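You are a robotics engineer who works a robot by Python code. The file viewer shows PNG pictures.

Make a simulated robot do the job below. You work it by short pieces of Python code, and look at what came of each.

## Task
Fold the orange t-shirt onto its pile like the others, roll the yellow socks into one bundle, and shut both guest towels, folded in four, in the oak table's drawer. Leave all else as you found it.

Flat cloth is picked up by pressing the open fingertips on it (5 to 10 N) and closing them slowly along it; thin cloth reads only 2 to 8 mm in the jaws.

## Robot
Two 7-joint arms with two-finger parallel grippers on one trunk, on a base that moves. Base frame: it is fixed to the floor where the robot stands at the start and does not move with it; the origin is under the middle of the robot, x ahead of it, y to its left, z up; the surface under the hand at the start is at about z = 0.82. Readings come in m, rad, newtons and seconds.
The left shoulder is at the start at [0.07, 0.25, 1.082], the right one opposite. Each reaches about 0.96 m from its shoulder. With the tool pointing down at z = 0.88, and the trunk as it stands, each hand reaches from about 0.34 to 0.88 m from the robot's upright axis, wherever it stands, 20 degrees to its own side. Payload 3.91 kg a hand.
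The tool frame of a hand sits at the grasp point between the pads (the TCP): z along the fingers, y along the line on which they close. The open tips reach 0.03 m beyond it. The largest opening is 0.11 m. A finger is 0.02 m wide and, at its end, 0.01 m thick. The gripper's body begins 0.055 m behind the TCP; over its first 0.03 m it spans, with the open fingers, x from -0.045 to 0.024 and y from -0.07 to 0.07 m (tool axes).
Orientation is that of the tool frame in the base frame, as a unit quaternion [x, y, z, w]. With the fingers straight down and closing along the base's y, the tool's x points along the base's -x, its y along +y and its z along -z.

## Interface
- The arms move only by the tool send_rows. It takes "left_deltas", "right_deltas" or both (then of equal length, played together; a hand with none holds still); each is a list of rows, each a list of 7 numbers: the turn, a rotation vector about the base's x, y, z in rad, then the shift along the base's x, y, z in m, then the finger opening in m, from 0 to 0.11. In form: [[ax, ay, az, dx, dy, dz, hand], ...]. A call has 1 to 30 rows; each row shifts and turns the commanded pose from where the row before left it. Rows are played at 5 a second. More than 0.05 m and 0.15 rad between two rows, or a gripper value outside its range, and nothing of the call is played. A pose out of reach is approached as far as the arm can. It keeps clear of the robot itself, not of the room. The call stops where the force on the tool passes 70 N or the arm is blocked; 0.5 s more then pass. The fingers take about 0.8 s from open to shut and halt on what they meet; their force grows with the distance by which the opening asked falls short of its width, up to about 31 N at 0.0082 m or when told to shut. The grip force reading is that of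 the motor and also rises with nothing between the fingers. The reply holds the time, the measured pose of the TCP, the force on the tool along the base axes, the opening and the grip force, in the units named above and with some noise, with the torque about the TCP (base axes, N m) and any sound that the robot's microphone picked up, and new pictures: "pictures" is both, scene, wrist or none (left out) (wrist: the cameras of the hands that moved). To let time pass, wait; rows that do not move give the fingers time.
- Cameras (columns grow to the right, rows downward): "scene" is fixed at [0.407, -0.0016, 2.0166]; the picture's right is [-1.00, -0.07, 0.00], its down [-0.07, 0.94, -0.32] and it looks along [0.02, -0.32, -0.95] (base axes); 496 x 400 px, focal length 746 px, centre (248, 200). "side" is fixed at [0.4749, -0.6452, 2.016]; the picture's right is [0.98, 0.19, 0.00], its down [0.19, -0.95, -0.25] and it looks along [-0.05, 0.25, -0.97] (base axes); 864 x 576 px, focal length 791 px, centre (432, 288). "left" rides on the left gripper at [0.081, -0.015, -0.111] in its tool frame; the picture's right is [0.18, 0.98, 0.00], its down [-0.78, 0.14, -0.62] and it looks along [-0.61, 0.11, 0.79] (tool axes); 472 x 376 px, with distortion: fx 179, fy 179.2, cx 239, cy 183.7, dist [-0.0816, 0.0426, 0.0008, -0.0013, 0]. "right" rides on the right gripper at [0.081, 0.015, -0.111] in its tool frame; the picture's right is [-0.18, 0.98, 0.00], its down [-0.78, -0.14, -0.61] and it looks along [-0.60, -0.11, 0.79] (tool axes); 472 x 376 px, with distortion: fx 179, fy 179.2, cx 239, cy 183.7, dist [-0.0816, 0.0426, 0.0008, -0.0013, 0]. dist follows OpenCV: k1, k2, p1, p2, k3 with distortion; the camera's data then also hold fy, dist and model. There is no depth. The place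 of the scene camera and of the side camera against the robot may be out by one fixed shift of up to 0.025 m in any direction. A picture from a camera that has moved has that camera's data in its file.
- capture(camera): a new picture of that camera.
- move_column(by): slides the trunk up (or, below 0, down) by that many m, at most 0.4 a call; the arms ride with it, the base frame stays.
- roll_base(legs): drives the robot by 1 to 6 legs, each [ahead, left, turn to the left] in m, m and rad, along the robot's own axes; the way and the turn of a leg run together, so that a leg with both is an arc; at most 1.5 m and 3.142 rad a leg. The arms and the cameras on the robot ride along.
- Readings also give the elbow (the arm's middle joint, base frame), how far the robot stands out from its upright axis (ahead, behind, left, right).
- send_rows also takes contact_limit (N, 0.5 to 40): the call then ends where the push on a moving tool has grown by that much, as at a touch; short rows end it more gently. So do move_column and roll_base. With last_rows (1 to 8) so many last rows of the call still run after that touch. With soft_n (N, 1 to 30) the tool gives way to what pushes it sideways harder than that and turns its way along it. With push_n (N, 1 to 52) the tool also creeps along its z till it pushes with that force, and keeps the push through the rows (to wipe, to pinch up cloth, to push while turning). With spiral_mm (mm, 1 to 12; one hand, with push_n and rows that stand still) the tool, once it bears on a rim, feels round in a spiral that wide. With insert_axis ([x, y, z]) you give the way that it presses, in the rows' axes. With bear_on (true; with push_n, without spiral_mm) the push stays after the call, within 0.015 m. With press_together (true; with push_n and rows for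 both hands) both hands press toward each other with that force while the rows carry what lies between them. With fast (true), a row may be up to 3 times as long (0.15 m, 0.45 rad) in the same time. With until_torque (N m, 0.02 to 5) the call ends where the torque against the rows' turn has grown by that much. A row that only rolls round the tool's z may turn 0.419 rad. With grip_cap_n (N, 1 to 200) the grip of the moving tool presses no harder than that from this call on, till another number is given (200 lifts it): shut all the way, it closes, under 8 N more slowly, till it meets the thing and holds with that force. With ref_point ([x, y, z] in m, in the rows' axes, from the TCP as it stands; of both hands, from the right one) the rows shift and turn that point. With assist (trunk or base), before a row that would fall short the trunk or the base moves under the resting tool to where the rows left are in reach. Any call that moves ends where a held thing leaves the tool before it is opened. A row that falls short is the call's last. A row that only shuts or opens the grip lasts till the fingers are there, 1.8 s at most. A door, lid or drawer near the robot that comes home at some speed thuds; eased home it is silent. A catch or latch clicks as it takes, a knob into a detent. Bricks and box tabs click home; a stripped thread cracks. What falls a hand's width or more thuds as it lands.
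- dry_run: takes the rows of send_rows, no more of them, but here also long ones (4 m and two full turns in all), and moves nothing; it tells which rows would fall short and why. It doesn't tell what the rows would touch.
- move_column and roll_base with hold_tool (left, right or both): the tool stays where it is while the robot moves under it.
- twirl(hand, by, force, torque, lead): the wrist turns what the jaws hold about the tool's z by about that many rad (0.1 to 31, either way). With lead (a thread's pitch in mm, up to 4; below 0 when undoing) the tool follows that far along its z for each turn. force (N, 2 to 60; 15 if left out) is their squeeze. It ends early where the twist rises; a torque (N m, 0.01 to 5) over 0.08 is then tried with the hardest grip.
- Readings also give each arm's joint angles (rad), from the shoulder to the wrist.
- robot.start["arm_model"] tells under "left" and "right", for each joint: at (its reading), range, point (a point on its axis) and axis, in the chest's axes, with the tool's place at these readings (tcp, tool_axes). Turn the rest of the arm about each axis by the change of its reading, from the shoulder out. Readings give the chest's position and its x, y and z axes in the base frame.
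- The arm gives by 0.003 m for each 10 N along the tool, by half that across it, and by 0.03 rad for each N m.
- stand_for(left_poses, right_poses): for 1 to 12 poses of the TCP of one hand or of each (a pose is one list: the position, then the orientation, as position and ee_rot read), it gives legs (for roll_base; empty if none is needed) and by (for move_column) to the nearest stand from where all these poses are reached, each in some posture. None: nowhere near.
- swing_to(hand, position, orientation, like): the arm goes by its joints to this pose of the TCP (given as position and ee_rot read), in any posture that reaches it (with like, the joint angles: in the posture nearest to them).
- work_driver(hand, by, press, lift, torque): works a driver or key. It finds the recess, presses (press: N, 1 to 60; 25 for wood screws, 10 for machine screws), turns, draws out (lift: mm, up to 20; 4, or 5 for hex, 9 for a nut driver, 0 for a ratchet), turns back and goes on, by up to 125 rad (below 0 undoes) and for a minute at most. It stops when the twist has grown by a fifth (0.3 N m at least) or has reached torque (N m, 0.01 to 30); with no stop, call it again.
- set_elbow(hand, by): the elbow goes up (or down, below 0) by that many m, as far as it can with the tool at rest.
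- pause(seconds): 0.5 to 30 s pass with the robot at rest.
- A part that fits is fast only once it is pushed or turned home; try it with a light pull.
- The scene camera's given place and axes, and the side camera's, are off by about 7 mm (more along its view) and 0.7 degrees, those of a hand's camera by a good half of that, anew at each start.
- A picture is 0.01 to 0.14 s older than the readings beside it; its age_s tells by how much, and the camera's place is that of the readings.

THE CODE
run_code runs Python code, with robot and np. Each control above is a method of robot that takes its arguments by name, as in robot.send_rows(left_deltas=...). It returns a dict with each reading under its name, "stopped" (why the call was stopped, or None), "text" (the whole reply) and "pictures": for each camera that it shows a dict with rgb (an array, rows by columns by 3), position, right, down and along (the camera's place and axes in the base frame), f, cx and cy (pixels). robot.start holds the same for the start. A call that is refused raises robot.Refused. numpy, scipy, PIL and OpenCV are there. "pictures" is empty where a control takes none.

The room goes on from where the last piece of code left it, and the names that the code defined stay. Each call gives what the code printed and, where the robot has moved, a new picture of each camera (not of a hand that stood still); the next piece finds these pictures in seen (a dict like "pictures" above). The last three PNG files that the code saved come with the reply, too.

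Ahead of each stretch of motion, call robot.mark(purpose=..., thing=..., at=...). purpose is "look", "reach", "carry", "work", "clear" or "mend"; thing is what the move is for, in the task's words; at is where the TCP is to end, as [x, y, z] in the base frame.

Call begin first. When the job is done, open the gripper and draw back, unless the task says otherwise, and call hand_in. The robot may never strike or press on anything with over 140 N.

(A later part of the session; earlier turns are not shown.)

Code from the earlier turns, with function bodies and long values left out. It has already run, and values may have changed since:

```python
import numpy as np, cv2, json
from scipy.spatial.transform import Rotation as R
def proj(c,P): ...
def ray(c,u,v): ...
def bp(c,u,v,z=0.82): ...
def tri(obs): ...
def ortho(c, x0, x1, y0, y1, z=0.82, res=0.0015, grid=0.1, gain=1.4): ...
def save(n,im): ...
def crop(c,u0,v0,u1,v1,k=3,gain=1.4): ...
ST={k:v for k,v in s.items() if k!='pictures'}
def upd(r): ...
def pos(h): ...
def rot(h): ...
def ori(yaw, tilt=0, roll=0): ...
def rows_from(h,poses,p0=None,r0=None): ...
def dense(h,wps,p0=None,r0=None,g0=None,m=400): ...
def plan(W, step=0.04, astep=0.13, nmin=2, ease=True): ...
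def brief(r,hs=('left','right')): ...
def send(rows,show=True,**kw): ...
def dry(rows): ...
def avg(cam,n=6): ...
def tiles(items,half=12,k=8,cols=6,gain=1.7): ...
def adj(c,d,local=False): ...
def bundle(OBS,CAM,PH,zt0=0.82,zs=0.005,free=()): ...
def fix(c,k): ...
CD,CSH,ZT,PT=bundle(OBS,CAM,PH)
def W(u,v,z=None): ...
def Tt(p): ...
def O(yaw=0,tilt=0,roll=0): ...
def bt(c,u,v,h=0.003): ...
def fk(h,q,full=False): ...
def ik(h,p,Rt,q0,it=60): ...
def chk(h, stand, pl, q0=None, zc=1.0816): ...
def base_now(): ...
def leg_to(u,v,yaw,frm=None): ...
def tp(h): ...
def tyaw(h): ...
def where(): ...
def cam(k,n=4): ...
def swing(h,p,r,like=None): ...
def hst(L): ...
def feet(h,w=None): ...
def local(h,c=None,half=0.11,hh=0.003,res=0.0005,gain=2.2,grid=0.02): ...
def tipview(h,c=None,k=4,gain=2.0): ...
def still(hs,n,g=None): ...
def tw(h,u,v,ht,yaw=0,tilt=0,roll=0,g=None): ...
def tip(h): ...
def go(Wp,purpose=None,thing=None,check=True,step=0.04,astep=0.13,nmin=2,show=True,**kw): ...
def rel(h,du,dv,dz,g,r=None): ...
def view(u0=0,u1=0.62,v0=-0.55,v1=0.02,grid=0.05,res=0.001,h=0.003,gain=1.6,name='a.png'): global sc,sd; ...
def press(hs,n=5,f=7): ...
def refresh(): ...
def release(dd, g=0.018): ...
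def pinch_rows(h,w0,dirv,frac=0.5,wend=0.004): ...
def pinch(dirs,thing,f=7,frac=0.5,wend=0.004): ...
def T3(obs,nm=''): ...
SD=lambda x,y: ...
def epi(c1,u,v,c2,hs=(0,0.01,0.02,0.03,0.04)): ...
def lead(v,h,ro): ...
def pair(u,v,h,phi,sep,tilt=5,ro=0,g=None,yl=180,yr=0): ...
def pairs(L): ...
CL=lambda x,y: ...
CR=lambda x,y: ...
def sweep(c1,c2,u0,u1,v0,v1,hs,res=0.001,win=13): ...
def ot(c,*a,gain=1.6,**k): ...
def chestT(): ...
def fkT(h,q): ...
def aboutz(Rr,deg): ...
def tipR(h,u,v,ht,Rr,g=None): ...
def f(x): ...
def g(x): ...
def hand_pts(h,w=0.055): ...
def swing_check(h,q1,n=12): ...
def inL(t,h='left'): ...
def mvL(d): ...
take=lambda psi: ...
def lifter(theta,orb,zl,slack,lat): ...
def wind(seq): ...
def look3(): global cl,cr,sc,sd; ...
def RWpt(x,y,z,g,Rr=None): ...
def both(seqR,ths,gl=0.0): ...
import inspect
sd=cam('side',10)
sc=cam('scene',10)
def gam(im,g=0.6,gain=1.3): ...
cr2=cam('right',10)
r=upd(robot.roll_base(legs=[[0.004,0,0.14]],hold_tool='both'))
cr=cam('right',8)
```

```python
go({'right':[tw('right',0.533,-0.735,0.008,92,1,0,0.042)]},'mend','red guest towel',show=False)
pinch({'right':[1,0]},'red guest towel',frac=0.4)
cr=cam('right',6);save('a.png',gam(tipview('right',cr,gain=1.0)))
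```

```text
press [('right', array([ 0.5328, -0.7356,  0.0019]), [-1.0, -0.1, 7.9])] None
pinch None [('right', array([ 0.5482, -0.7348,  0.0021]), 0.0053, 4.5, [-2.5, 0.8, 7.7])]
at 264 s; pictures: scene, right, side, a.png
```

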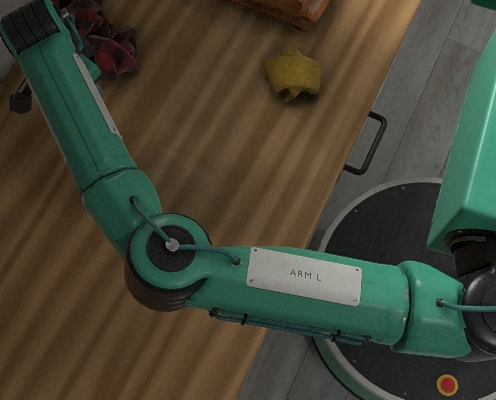

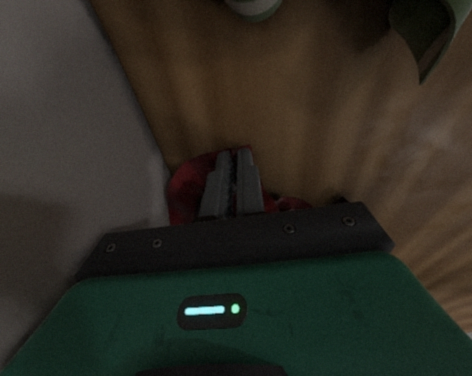

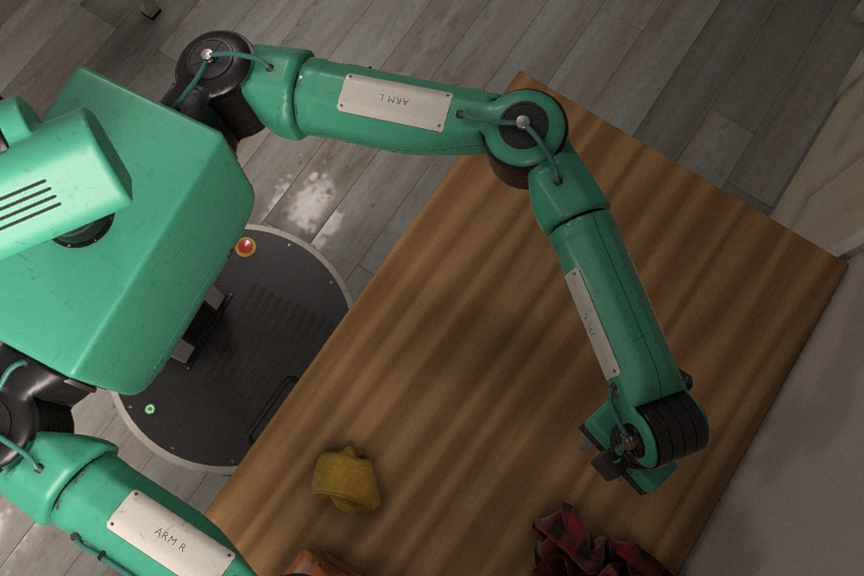

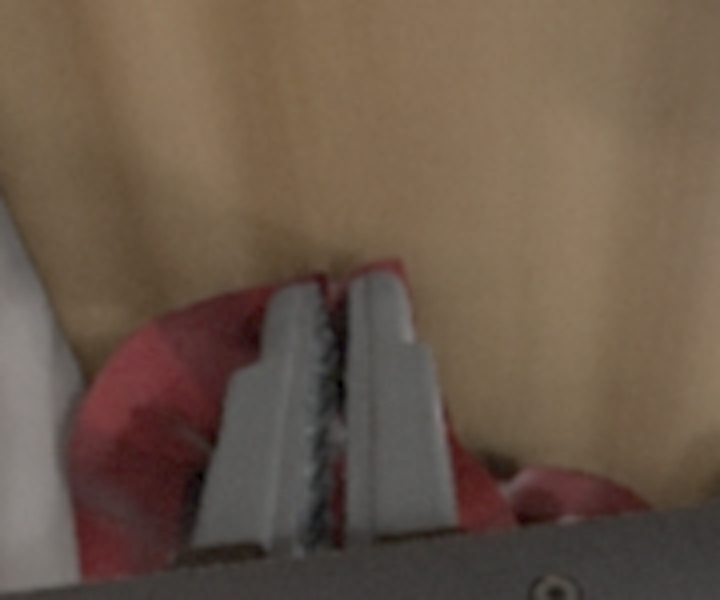

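```python
def firm(hs):
    for k in range(3):
        w=[h for h in hs if ST[h+'_grasp_force']<15]
        if not w: break
        send({h:[[0,0,0,0,0,0,0.004],[0,0,0,0,0,0,0.0],[0,0,0,0,0,0,0.0]] for h in w},show=False)
        print('firm',[(h,ST[h+'_width'],ST[h+'_grasp_force']) for h in w])
r=send({'right':[[0,0,0,0,0,0,0.004],[0,0,0,0,0,0,0.0],[0,0,0,0,0,0,0.0]]});print(r['text'])
```

```text
t 265.7 stopped: None
  right p [ 0.7311 -0.8022  0.8581] F [0.7, 0.5, 2.7] w 0.0027 g 31.1 q [1.597, 0.147, -1.881, 0.461, 1.876, -1.445, -1.21]
  > right joints allow a turn about the tool's z of: [4.189, -1.745]
time_s: 265.7
left_position: [0.7008, -0.5322, 0.963]
left_ee_rot: [0.89, 0.447, -0.08, 0.037]
left_contact_force: [-0.5, -0.1, 0.0]
left_mean force: [-0.56, 0.05, -0.1]
left_moment: [0.01, -0.07, 0.0]
left_width: 0.0403
left_grasp_force: 0.0
left_joint angles: [1.751, 0.241, -1.726, 1.018, -1.203, 1.503, 1.955]
left_elbow: [0.5092, -0.197, 1.151]
right_position: [0.7311, -0.8022, 0.8581]
right_ee_rot: [-0.577, 0.817, 0.005, 0.009]
right_contact_force: [0.7, 0.5, 2.7]
right_mean force: [0.03, 0.56, 1.56]
right_moment: [-0.08, -0.05, 0.0]
right_width: 0.0027
right_grasp_force: 31.1
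right_joint angles: [1.597, 0.147, -1.881, 0.461, 1.876, -1.445, -1.21]
right_elbow: [0.355, -0.7941, 1.0879]
right joints allow a turn about the tool's z of: [4.189, -1.745]
trunk travel left (down, up): [-0.519, 0.421]
robot x, y, heading: [-0.0156, -0.3908, -0.269]
stands out: [0.89, 0.29, 0.4, 0.37]
chest position: [-0.0135, -0.3911, 1.084]
chest axes: [[0.9638, -0.2664, -0.0052], [0.2664, 0.9639, 0.0], [0.005, -0.0014, 1.0]]
at 266 s; pictures: scene, side
```

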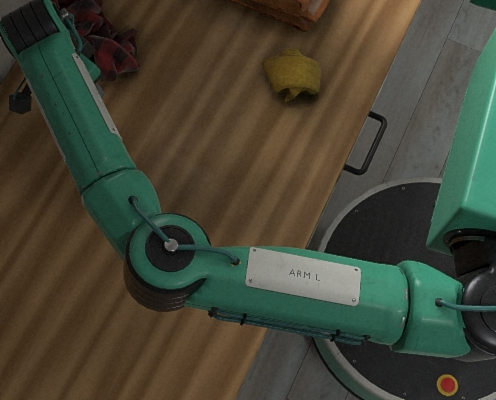

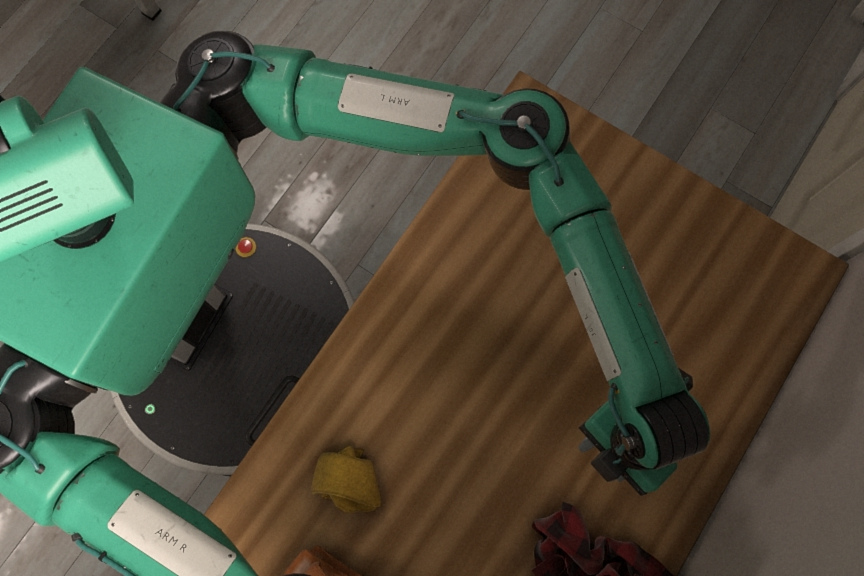

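```python
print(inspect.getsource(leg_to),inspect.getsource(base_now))
def pre(w,S):
    # pose that, after the base has rolled from here to stand S, lands on w
    b=base_now();dR=R.from_euler('z',b[2]-S[2],degrees=True)
    p=dR.apply(w[0]-W(S[0],S[1],0))+W(b[0],b[1],0)
    return (p,dR*w[1],w[2])
S=(-0.32,-0.36,0)
print(base_now(),Tt(sd['position']),Tt(sc['position']))
for zc in (1.083,1.2,1.28):
    print(zc)
    chk('right',S,[(0.40,-0.45,1.1,90,0,0),(0.33,-0.45,1.32,90,5,-15),(0.30,-0.45,1.42,90,5,-25)],zc=zc)
    chk('left',S,[(0.3,-0.2,1.0,270,30,0),(0.27,-0.18,1.06,285,65,0),(0.3,-0.38,1.02,285,80,0),(0.25,-0.15,1.3,270,10,15)],zc=zc)
```

```text
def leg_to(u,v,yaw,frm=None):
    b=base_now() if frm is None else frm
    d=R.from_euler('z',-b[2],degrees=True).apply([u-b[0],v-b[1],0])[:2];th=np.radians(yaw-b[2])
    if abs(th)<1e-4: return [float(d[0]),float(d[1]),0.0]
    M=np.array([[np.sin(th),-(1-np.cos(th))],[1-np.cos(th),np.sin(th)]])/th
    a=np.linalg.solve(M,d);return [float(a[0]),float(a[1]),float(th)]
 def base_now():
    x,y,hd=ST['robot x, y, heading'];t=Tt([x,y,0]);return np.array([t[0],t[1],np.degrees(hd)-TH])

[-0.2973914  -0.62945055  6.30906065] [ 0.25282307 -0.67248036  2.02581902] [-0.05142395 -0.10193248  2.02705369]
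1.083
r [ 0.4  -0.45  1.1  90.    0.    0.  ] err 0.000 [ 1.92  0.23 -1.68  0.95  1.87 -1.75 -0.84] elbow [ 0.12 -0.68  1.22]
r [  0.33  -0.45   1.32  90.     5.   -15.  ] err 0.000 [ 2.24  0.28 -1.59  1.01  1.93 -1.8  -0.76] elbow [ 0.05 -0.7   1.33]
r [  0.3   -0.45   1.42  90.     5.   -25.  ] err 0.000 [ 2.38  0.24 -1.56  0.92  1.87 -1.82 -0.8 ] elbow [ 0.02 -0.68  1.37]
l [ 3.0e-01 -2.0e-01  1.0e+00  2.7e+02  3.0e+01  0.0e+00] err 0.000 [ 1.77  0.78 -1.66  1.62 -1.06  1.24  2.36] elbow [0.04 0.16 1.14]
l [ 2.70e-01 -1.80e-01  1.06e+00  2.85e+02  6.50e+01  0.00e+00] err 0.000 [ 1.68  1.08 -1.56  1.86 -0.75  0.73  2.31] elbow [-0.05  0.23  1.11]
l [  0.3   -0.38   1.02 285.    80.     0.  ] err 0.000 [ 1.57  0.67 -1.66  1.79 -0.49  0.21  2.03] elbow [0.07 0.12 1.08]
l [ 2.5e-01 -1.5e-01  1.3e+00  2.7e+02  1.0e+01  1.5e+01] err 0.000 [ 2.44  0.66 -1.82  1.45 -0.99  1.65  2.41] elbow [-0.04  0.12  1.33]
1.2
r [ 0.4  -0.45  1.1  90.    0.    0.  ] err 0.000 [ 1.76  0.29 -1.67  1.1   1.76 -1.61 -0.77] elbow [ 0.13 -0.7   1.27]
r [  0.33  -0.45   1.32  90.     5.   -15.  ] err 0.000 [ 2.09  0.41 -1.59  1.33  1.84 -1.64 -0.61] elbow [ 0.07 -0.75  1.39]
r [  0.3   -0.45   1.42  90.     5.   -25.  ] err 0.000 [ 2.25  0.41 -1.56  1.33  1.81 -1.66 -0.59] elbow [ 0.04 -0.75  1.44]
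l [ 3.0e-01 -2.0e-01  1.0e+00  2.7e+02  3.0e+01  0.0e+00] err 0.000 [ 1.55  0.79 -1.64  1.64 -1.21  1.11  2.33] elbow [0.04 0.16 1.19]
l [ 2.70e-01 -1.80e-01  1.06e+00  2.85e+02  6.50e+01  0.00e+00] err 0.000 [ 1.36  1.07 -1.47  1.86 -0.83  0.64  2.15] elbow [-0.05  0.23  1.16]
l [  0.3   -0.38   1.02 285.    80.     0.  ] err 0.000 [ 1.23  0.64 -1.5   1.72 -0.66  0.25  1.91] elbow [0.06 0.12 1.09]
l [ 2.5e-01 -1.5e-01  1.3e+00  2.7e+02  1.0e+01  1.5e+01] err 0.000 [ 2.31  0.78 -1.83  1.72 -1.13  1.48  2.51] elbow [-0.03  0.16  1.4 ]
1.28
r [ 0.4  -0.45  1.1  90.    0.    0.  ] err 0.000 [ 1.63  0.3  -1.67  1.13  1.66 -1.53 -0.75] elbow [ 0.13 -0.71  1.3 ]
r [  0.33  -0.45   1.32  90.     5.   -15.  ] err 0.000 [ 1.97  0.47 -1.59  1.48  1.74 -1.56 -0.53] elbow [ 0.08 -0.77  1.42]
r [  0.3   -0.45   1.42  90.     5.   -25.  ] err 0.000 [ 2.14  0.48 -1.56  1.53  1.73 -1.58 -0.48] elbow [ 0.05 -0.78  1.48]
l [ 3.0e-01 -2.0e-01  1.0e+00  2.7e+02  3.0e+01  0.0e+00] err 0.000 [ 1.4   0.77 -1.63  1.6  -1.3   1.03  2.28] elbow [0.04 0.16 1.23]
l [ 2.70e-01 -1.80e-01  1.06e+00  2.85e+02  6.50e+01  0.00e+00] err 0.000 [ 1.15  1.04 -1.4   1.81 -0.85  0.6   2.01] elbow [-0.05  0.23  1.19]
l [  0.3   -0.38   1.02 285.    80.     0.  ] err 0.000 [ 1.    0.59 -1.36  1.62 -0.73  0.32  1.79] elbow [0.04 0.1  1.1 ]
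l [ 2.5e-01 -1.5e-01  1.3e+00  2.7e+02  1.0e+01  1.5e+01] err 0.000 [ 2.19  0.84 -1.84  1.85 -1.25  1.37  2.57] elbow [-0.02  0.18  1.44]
at 266 s; pictures: none, as the robot has not moved
```

```python
wr=pre(tw('right',0.32,-0.45,0.52,90,3,-16,0.0),S);wl=pre(tw('left',0.30,-0.20,0.21,278,60,0,0.05),S)
print(Tt(wr[0]),Tt(wl[0]))
go({'right':[tw('right',0.515,-0.73,0.10,92,1,0,0.0),tw('right',0.44,-0.69,0.30,94,2,-6,0.0),wr],
    'left':[tw('left',0.39,-0.46,0.14,260,20,0,0.043),tw('left',0.34,-0.42,0.18,272,42,0,0.047),wl]},'carry','red guest towel',step=0.035)
print(ST['right_width'])
if ST['right_width']>0.0015:
    robot.mark(purpose='carry',thing='red guest towel',at=W(0.32,-0.45,1.37).tolist())
    r=upd(robot.roll_base(legs=[leg_to(*S)]));print(r['stopped']);where()
cl=cam('left',6);cr=cam('right',6)
save('a.png',hst([gam(crop(cl,0,0,472,376,k=2,gain=1.0)),gam(crop(cr,0,0,472,376,k=2,gain=1.0))]))
```

```text
[ 0.34056955 -0.65098374  1.37479833] [ 0.29484978 -0.3771121   1.048     ]
t 270.4 stopped: None
  right p [ 0.5684 -0.6468  1.3705] F [0.0, 0.3, -0.6] w 0.0023 g 30.3 q [2.367, 0.229, -1.677, 0.923, 2.009, -1.848, -0.813]
  left p [ 0.6278 -0.3735  1.0479] F [-0.2, 0.0, 0.2] w 0.0494 g 0.1 q [1.574, 0.997, -1.415, 1.716, -0.794, 0.965, 2.243]
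  > left joints allow a turn about the tool's z of: [5.411, -1.396]
  > right joints allow a turn about the tool's z of: [4.014, -2.094]
0.0023
None
base [-0.321 -0.366 -0.108] chest z 1.084
  left uvz [ 0.296  -0.1735  1.0475] yaw -82 zaxis [ 0.12 -0.86 -0.5 ] w 0.0494 elbow [-0.02  0.21  1.09]
  right uvz [ 0.3121 -0.4534  1.3707] yaw 90 zaxis [ 0.27  0.05 -0.96] w 0.0023 elbow [ 0.02 -0.68  1.37]
at 278 s; pictures: scene, right, left, side, a.png
```

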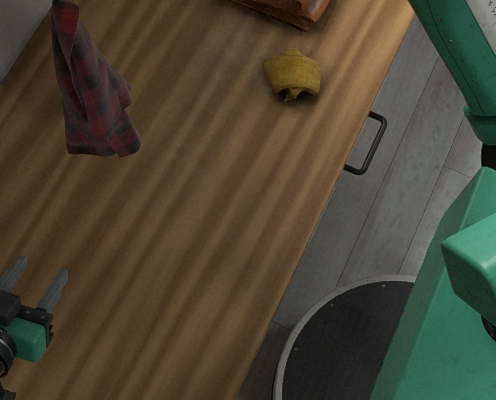

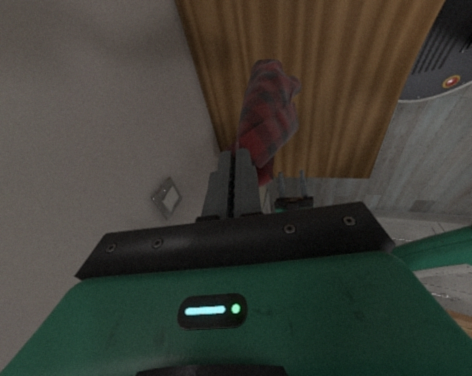

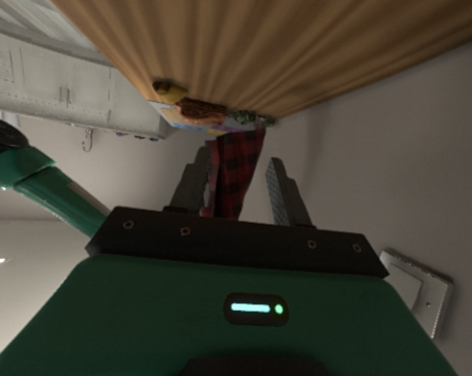

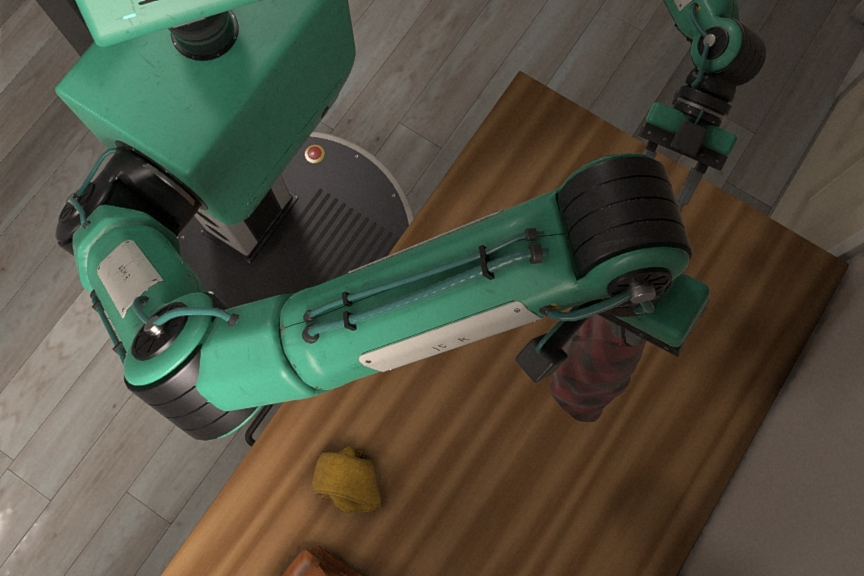

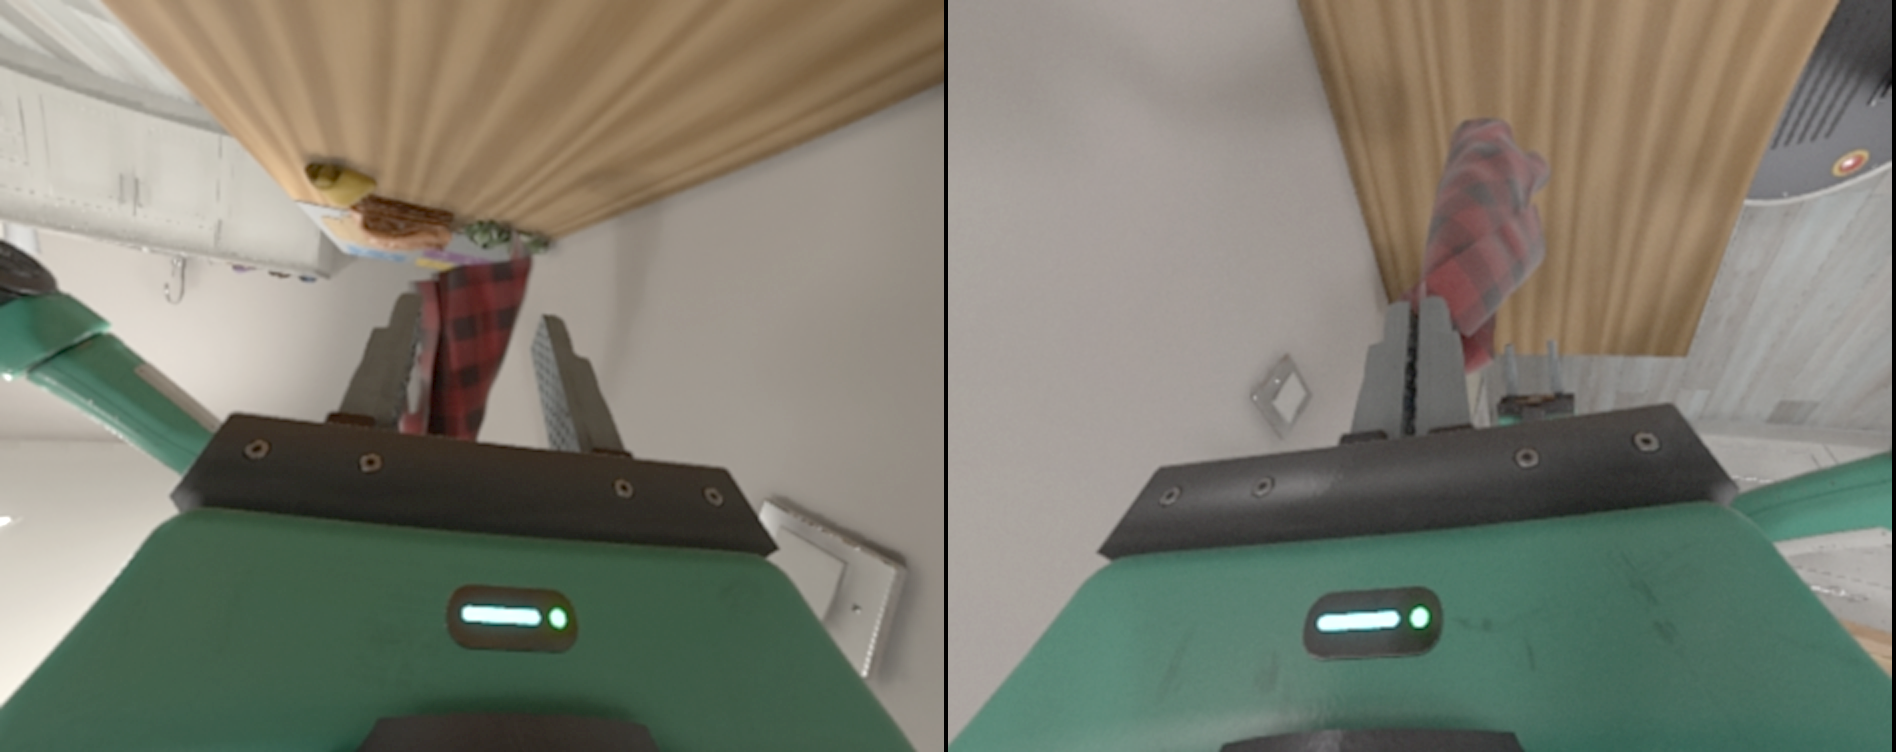

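```python
cl=cam('left',12);cr=cam('right',12);sd=cam('side',10);sc=cam('scene',12)
save('a.png',hst([gam(crop(cl,185,105,285,225,k=8,gain=1.0))[::-1,::-1],gam(crop(sc,40,0,160,170,k=6,gain=1.0),gain=1.6)]))
save('b.png',hst([gam(crop(cr,220,50,320,200,k=6,gain=1.0),g=0.9,gain=1.6),gam(crop(sd,535,300,665,435,k=7,gain=1.0))]))
```

```text
at 278 s; pictures: a.png, b.png
```

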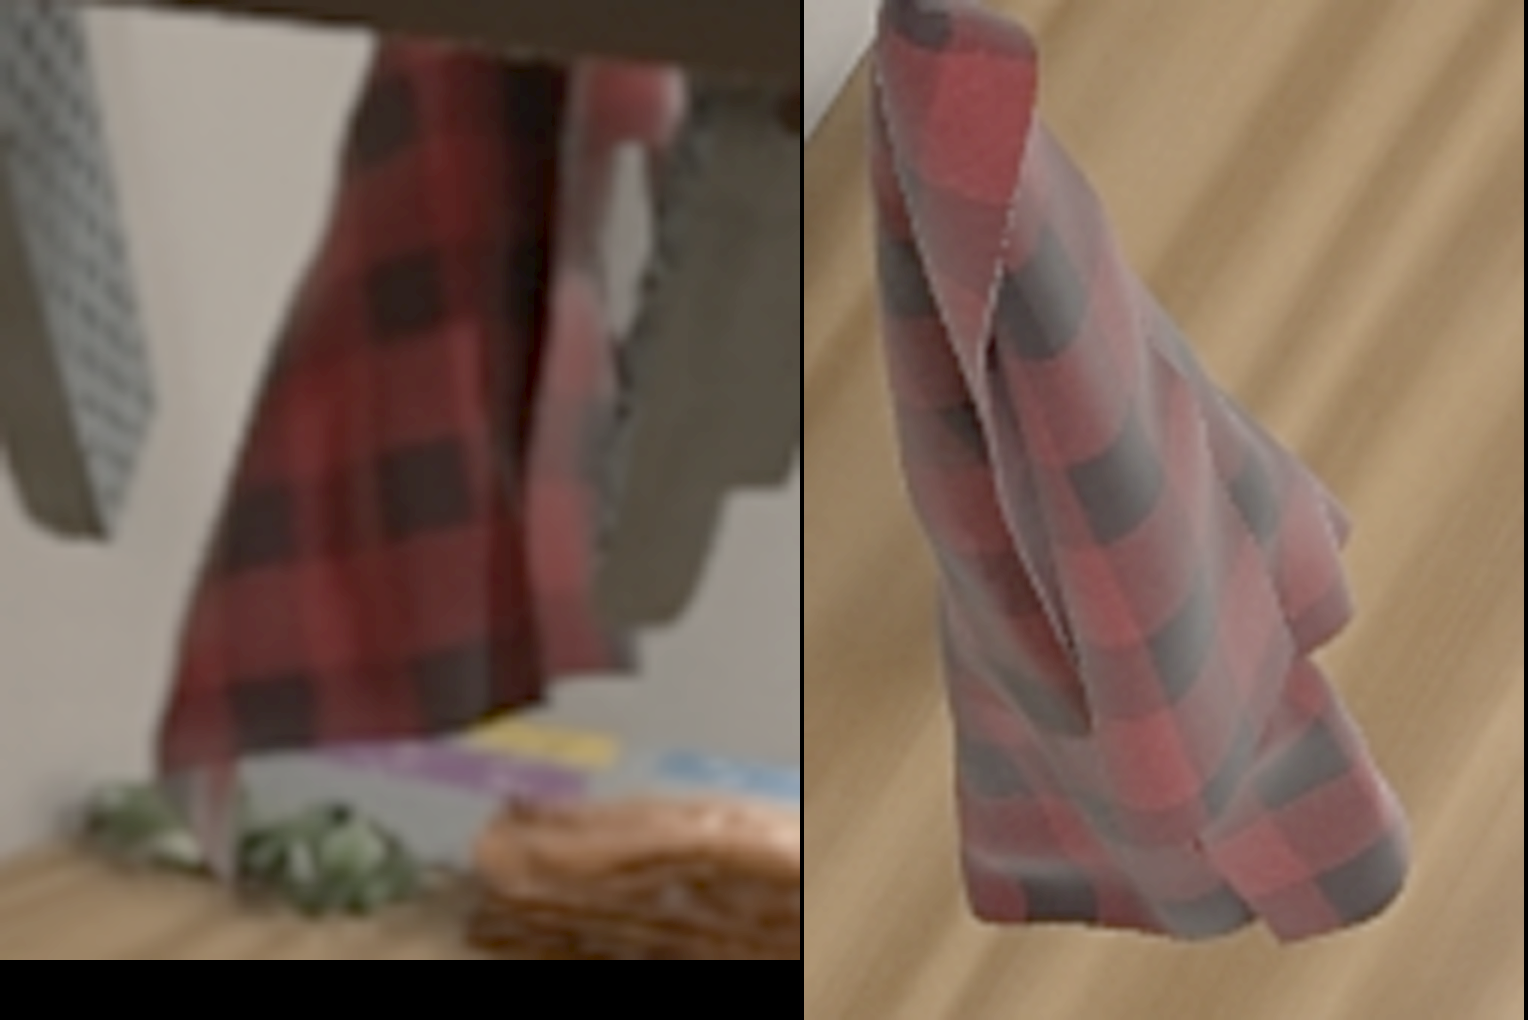

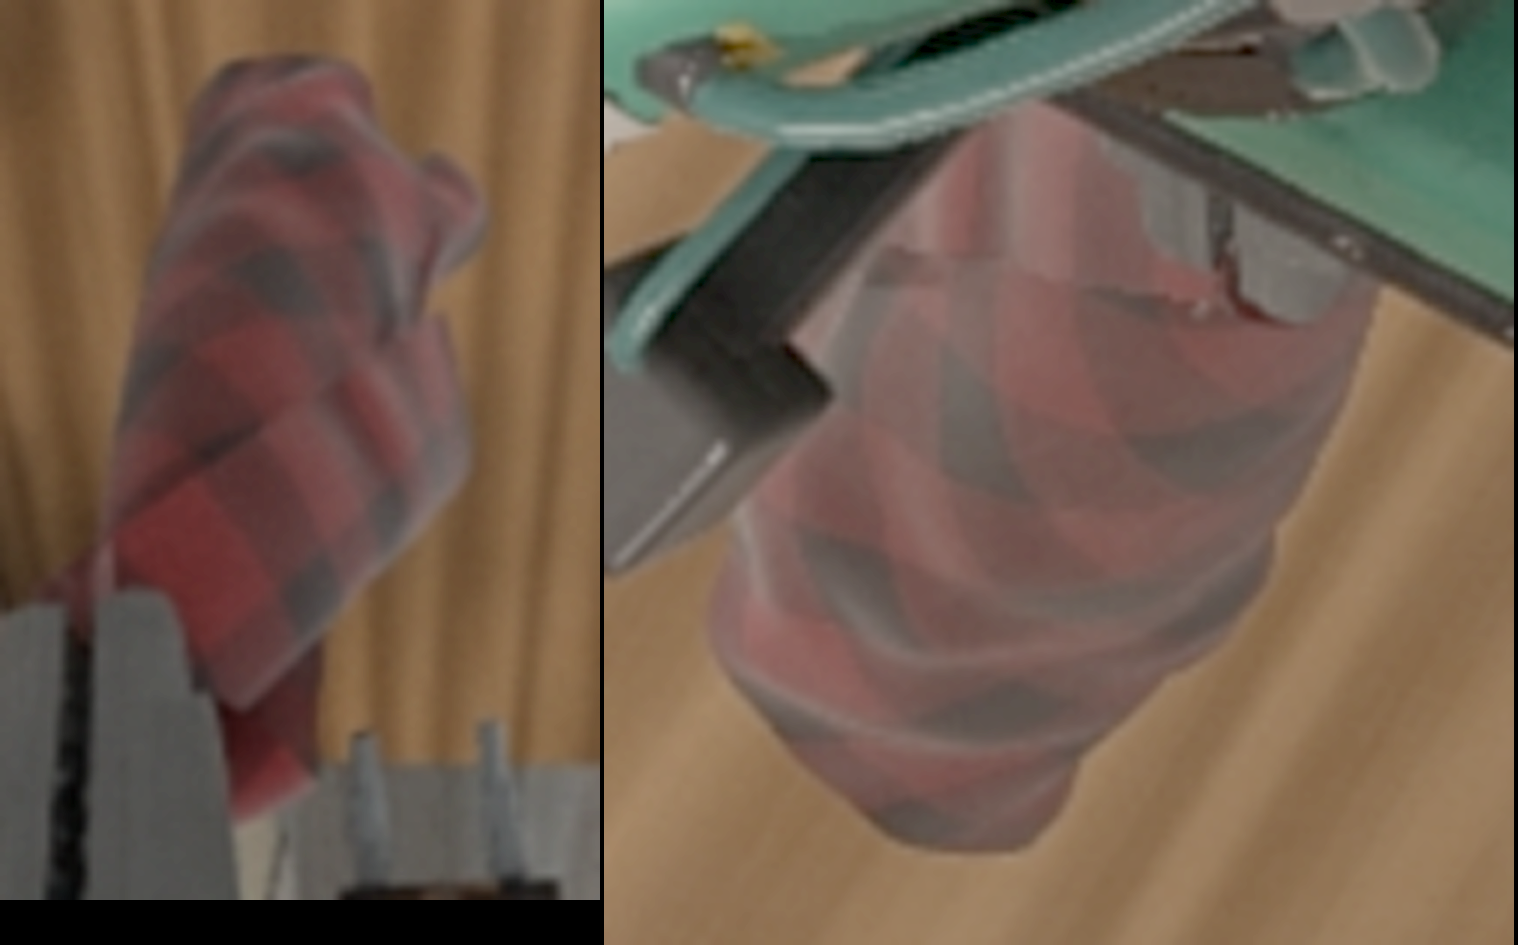

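```python
L=lambda X,Y:(cl,185+(800-X)/8-0.5,105+(960-Y)/8-0.5)
Sx=lambda X,Y:(sc,40+(X-804)/6-0.5,Y/6-0.5)
for nm,a,b in [('A',L(550,705),Sx(1283,943)),('B',L(638,672),Sx(1283,943)),('A2',L(550,705),Sx(1200,938)),('B2',L(638,672),Sx(1405,870)),('bl',L(160,775),Sx(972,918)),('blk',L(272,712),Sx(1060,900)),('blk2',L(460,690),Sx(1200,915))]:
    T3([a,b],nm)
def epi(c1,u,v,c2,hs):
    return [(hh,bt(c1,u,v,hh)[:2].round(3),np.round(proj(c2,bp(c1,u,v,ZT+hh))[0],1)) for hh in hs]
for x in epi(*Sx(1283,943),cl,[0.16,0.18,0.2,0.22,0.24,0.26]): print(x)
print(tip('right'))
```

```text
A [ 0.295 -0.4    0.17 ] [array([0.6, 0.3]), array([0.8, 0.4])]
B [ 0.282 -0.395  0.184] [array([4.2, 2.2]), array([5.4, 3. ])]
A2 [ 0.303 -0.39   0.173] [array([4.9, 2.6]), array([6.5, 3.3])]
B2 [ 0.275 -0.427  0.179] [array([0.1, 0. ]), array([0.2, 0.1])]
bl [ 0.383 -0.381  0.137] [array([-0.3, -0.2]), array([-0.4, -0.1])]
blk [ 0.359 -0.39   0.156] [array([-0.7, -0.4]), array([-1. , -0.3])]
blk2 [ 0.317 -0.397  0.169] [array([0.6, 0.3]), array([0.8, 0.3])]
(0.16, array([ 0.299, -0.402]), array([219.1, 132.4]))
(0.18, array([ 0.292, -0.397]), array([214.6, 141.7]))
(0.2, array([ 0.286, -0.391]), array([209.9, 151.4]))
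(0.22, array([ 0.279, -0.385]), array([205.2, 161.3]))
(0.24, array([ 0.272, -0.379]), array([200.3, 171.6]))
(0.26, array([ 0.266, -0.374]), array([195.3, 182.1]))
[ 0.32032732 -0.45200311  0.5158766 ]
at 278 s; pictures: none, as the robot has not moved
```

```python
chk('left',base_now(),[(0.30,-0.25,1.02,265,80,0),(0.305,-0.325,1.0,252,95,0),(0.29,-0.385,1.0,252,95,0)])
go({'left':[tw('left',0.303,-0.29,0.19,262,82,0,0.038),tw('left',0.301,-0.349,0.182,252,95,0,0.03)]},'reach','red guest towel',step=0.03)
cl=cam('left',10);sc=cam('scene',8)
save('a.png',hst([gam(crop(cl,150,50,330,220,k=5,gain=1.0))[::-1,::-1],gam(crop(sc,40,60,180,230,k=5,gain=1.0),gain=1.6)]))
print(tip('left'))
```

```text
l [ 3.00e-01 -2.50e-01  1.02e+00  2.65e+02  8.00e+01  0.00e+00] err 0.000 [ 1.34  0.82 -1.3   1.57 -0.44  0.97  1.81] elbow [0.03 0.17 1.02]
l [  0.305  -0.325   1.    252.     95.      0.   ] err 0.000 [ 1.21  0.57 -1.24  1.35 -0.25  1.16  1.6 ] elbow [0.07 0.09 0.97]
l [  0.29   -0.385   1.    252.     95.      0.   ] err 0.000 [ 1.22  0.49 -1.28  1.39 -0.26  1.04  1.6 ] elbow [0.09 0.06 0.96]
t 279.5 stopped: None
  left p [ 0.6628 -0.3295  1.0027] F [0.0, 0.3, 0.8] w 0.0293 g 0.0 q [1.175, 0.553, -1.157, 1.353, -0.325, 1.175, 1.648]
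  > left joints allow a turn about the tool's z of: [5.061, -2.094]
[ 0.30085042 -0.34983637  0.18225771]
at 280 s; pictures: scene, left, side, a.png
```

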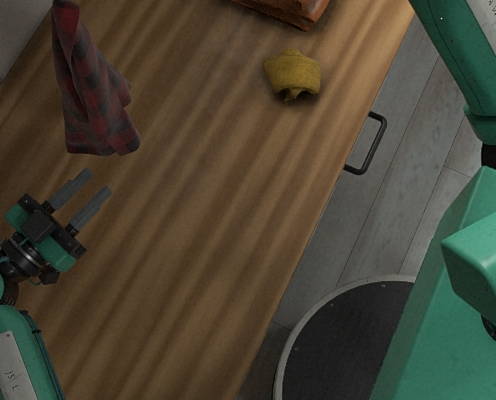

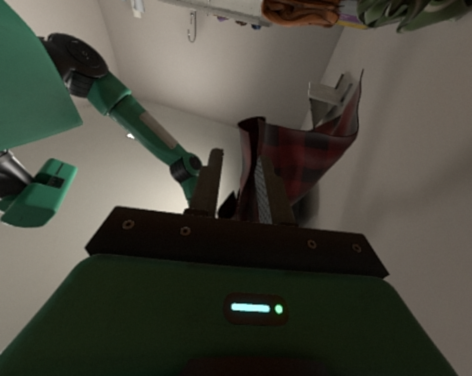

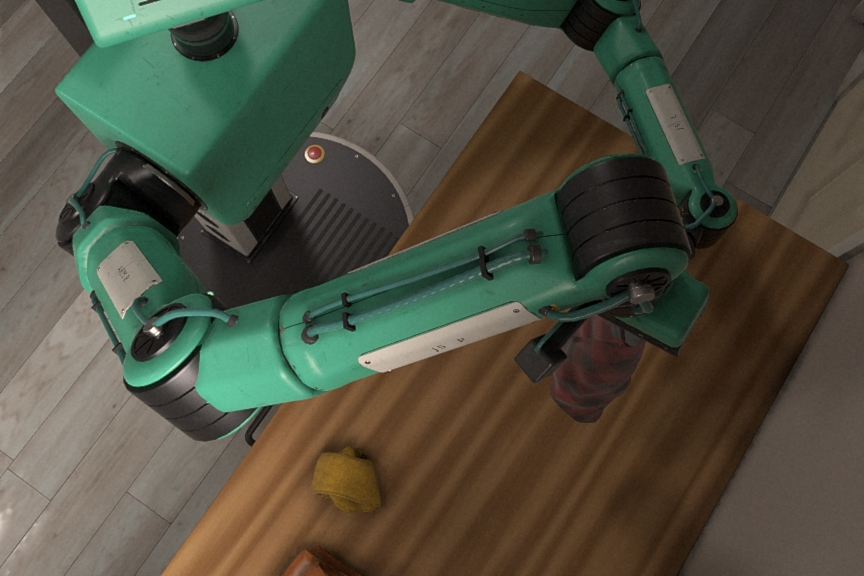

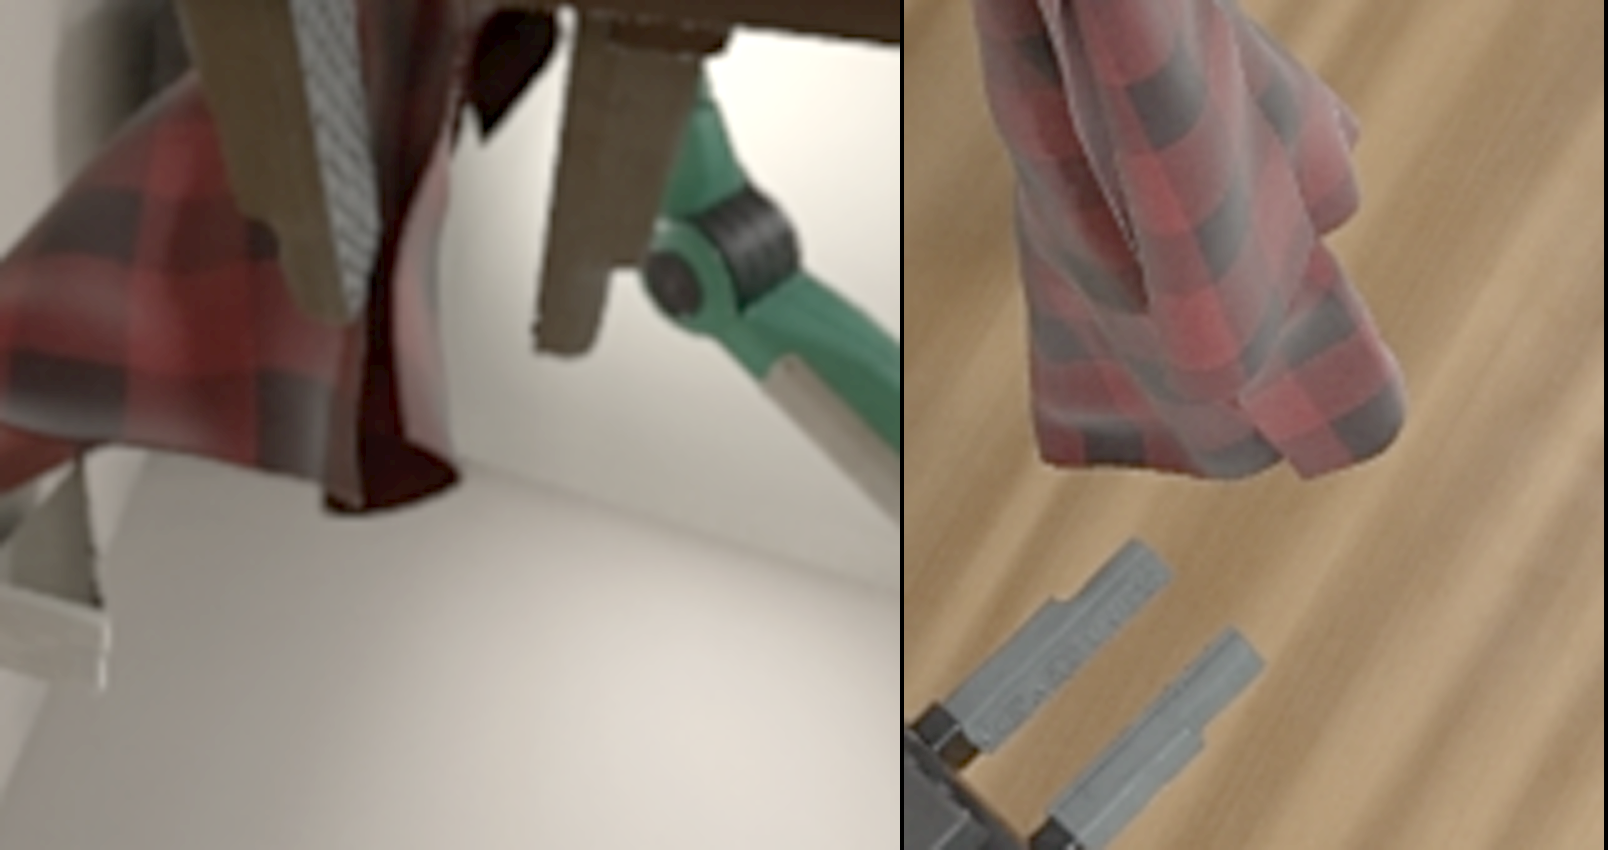

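```python
cl=cam('left',20)
im=gam(crop(cl,225,105,295,185,k=12,gain=1.0),g=0.45,gain=1.5)[::-1,::-1]
im2=gam(crop(cl,280,55,380,175,k=8,gain=1.0),g=0.5,gain=1.3)[::-1,::-1]
save('a.png',hst([im2,im]))
print(np.round(proj(cl,W(0.295,-0.400,ZT+0.170)),1),np.round(proj(cl,W(0.275,-0.427,ZT+0.179)),1),np.round(proj(cl,W(0.317,-0.397,ZT+0.169)),1))
```

```text
[[250.3 127.2]] [[239.6 121.2]] [[269.2 133.7]]
at 280 s; pictures: a.png
```

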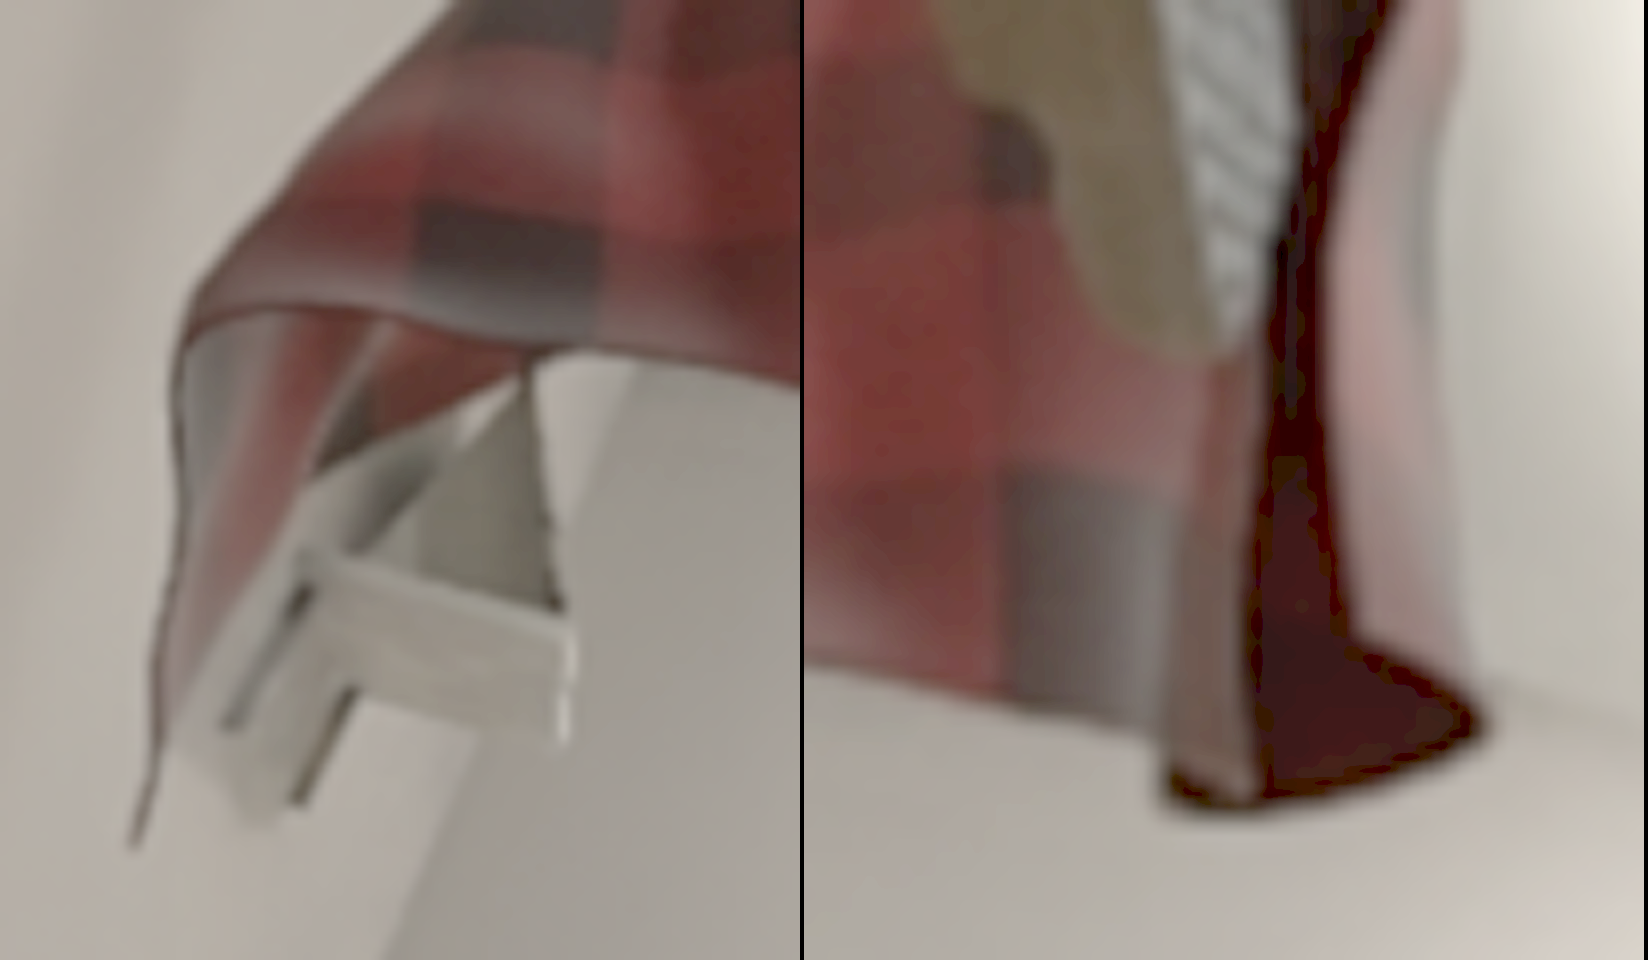

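```python
L2=lambda X,Y:(cl,225+(840-(X-804))/12-0.5,105+(960-Y)/12-0.5)
S2=lambda X,Y:(sc,40+(X-904)/5-0.5,60+Y/5-0.5)
A=T3([L2(1350,635),S2(1305,480)],'A')
T3([L2(1485,715),S2(1405,420)],'fold')
T3([L2(1005,705),S2(1195,470)],'blk start')
T3([L2(1160,740),S2(1265,467)],'blk end')
T3([L2(1325,400),S2(1275,440)],'edge up 1')
for nm,X,Y in [('panel fold',1255,795),('back',1165,790),('back mid',1350,790)]:
    print(nm,[bt(*L2(X,Y),hh)[:2].round(3) for hh in (0.168,0.175,0.18)])
print(Tt(cl['position'])-[0,0,ZT],[np.round(proj(cl,pos('left')+rot('left').apply([0.01,s*0.0147,0.03])),1) for s in (1,-1)])
```

```text
A [ 0.295 -0.4    0.175] [array([-0.1, -0.1]), array([-0., -0.])]
fold [ 0.274 -0.427  0.184] [array([0.1, 0. ]), array([0.1, 0.1])]
blk start [ 0.327 -0.394  0.158] [array([3.4, 2.7]), array([2.7, 1.2])]
blk end [ 0.31  -0.402  0.162] [array([1.2, 0.9]), array([0.9, 0.5])]
edge up 1 [ 0.302 -0.4    0.198] [array([-0.6, -0.5]), array([-0.6, -0.3])]
panel fold [array([ 0.296, -0.425]), array([ 0.293, -0.443]), array([ 0.291, -0.455])]
back [array([ 0.304, -0.431]), array([ 0.302, -0.449]), array([ 0.3  , -0.462])]
back mid [array([ 0.288, -0.416]), array([ 0.285, -0.434]), array([ 0.282, -0.446])]
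[ 0.32884157 -0.21739721  0.08643345] [array([[257.4, 152.1]]), array([[224.5, 146.7]])]
at 280 s; pictures: none, as the robot has not moved
```

```python
d=np.array([-0.454,-0.891]);c0=np.array([0.2897,-0.395])
go({'left':[tw('left',*(c0-0.02*d),0.186,244,95,0,0.026),tw('left',*(c0+0.023*d),0.187,243,95,0,0.026)]},'reach','red guest towel',step=0.015)
cl=cam('left',10);sc=cam('scene',8)
save('a.png',hst([gam(crop(cl,170,90,330,220,k=6,gain=1.0),g=0.5,gain=1.4)[::-1,::-1],gam(crop(sc,50,80,170,210,k=6,gain=1.0),gain=1.6)]))
```

```text
t 281.7 stopped: None
  left p [ 0.6226 -0.3849  1.0074] F [0.1, 0.1, 1.0] w 0.0262 g 0.1 q [1.21, 0.403, -1.19, 1.276, -0.332, 1.244, 1.66]
  > left joints allow a turn about the tool's z of: [5.061, -2.094]
at 283 s; pictures: scene, left, side, a.png
```

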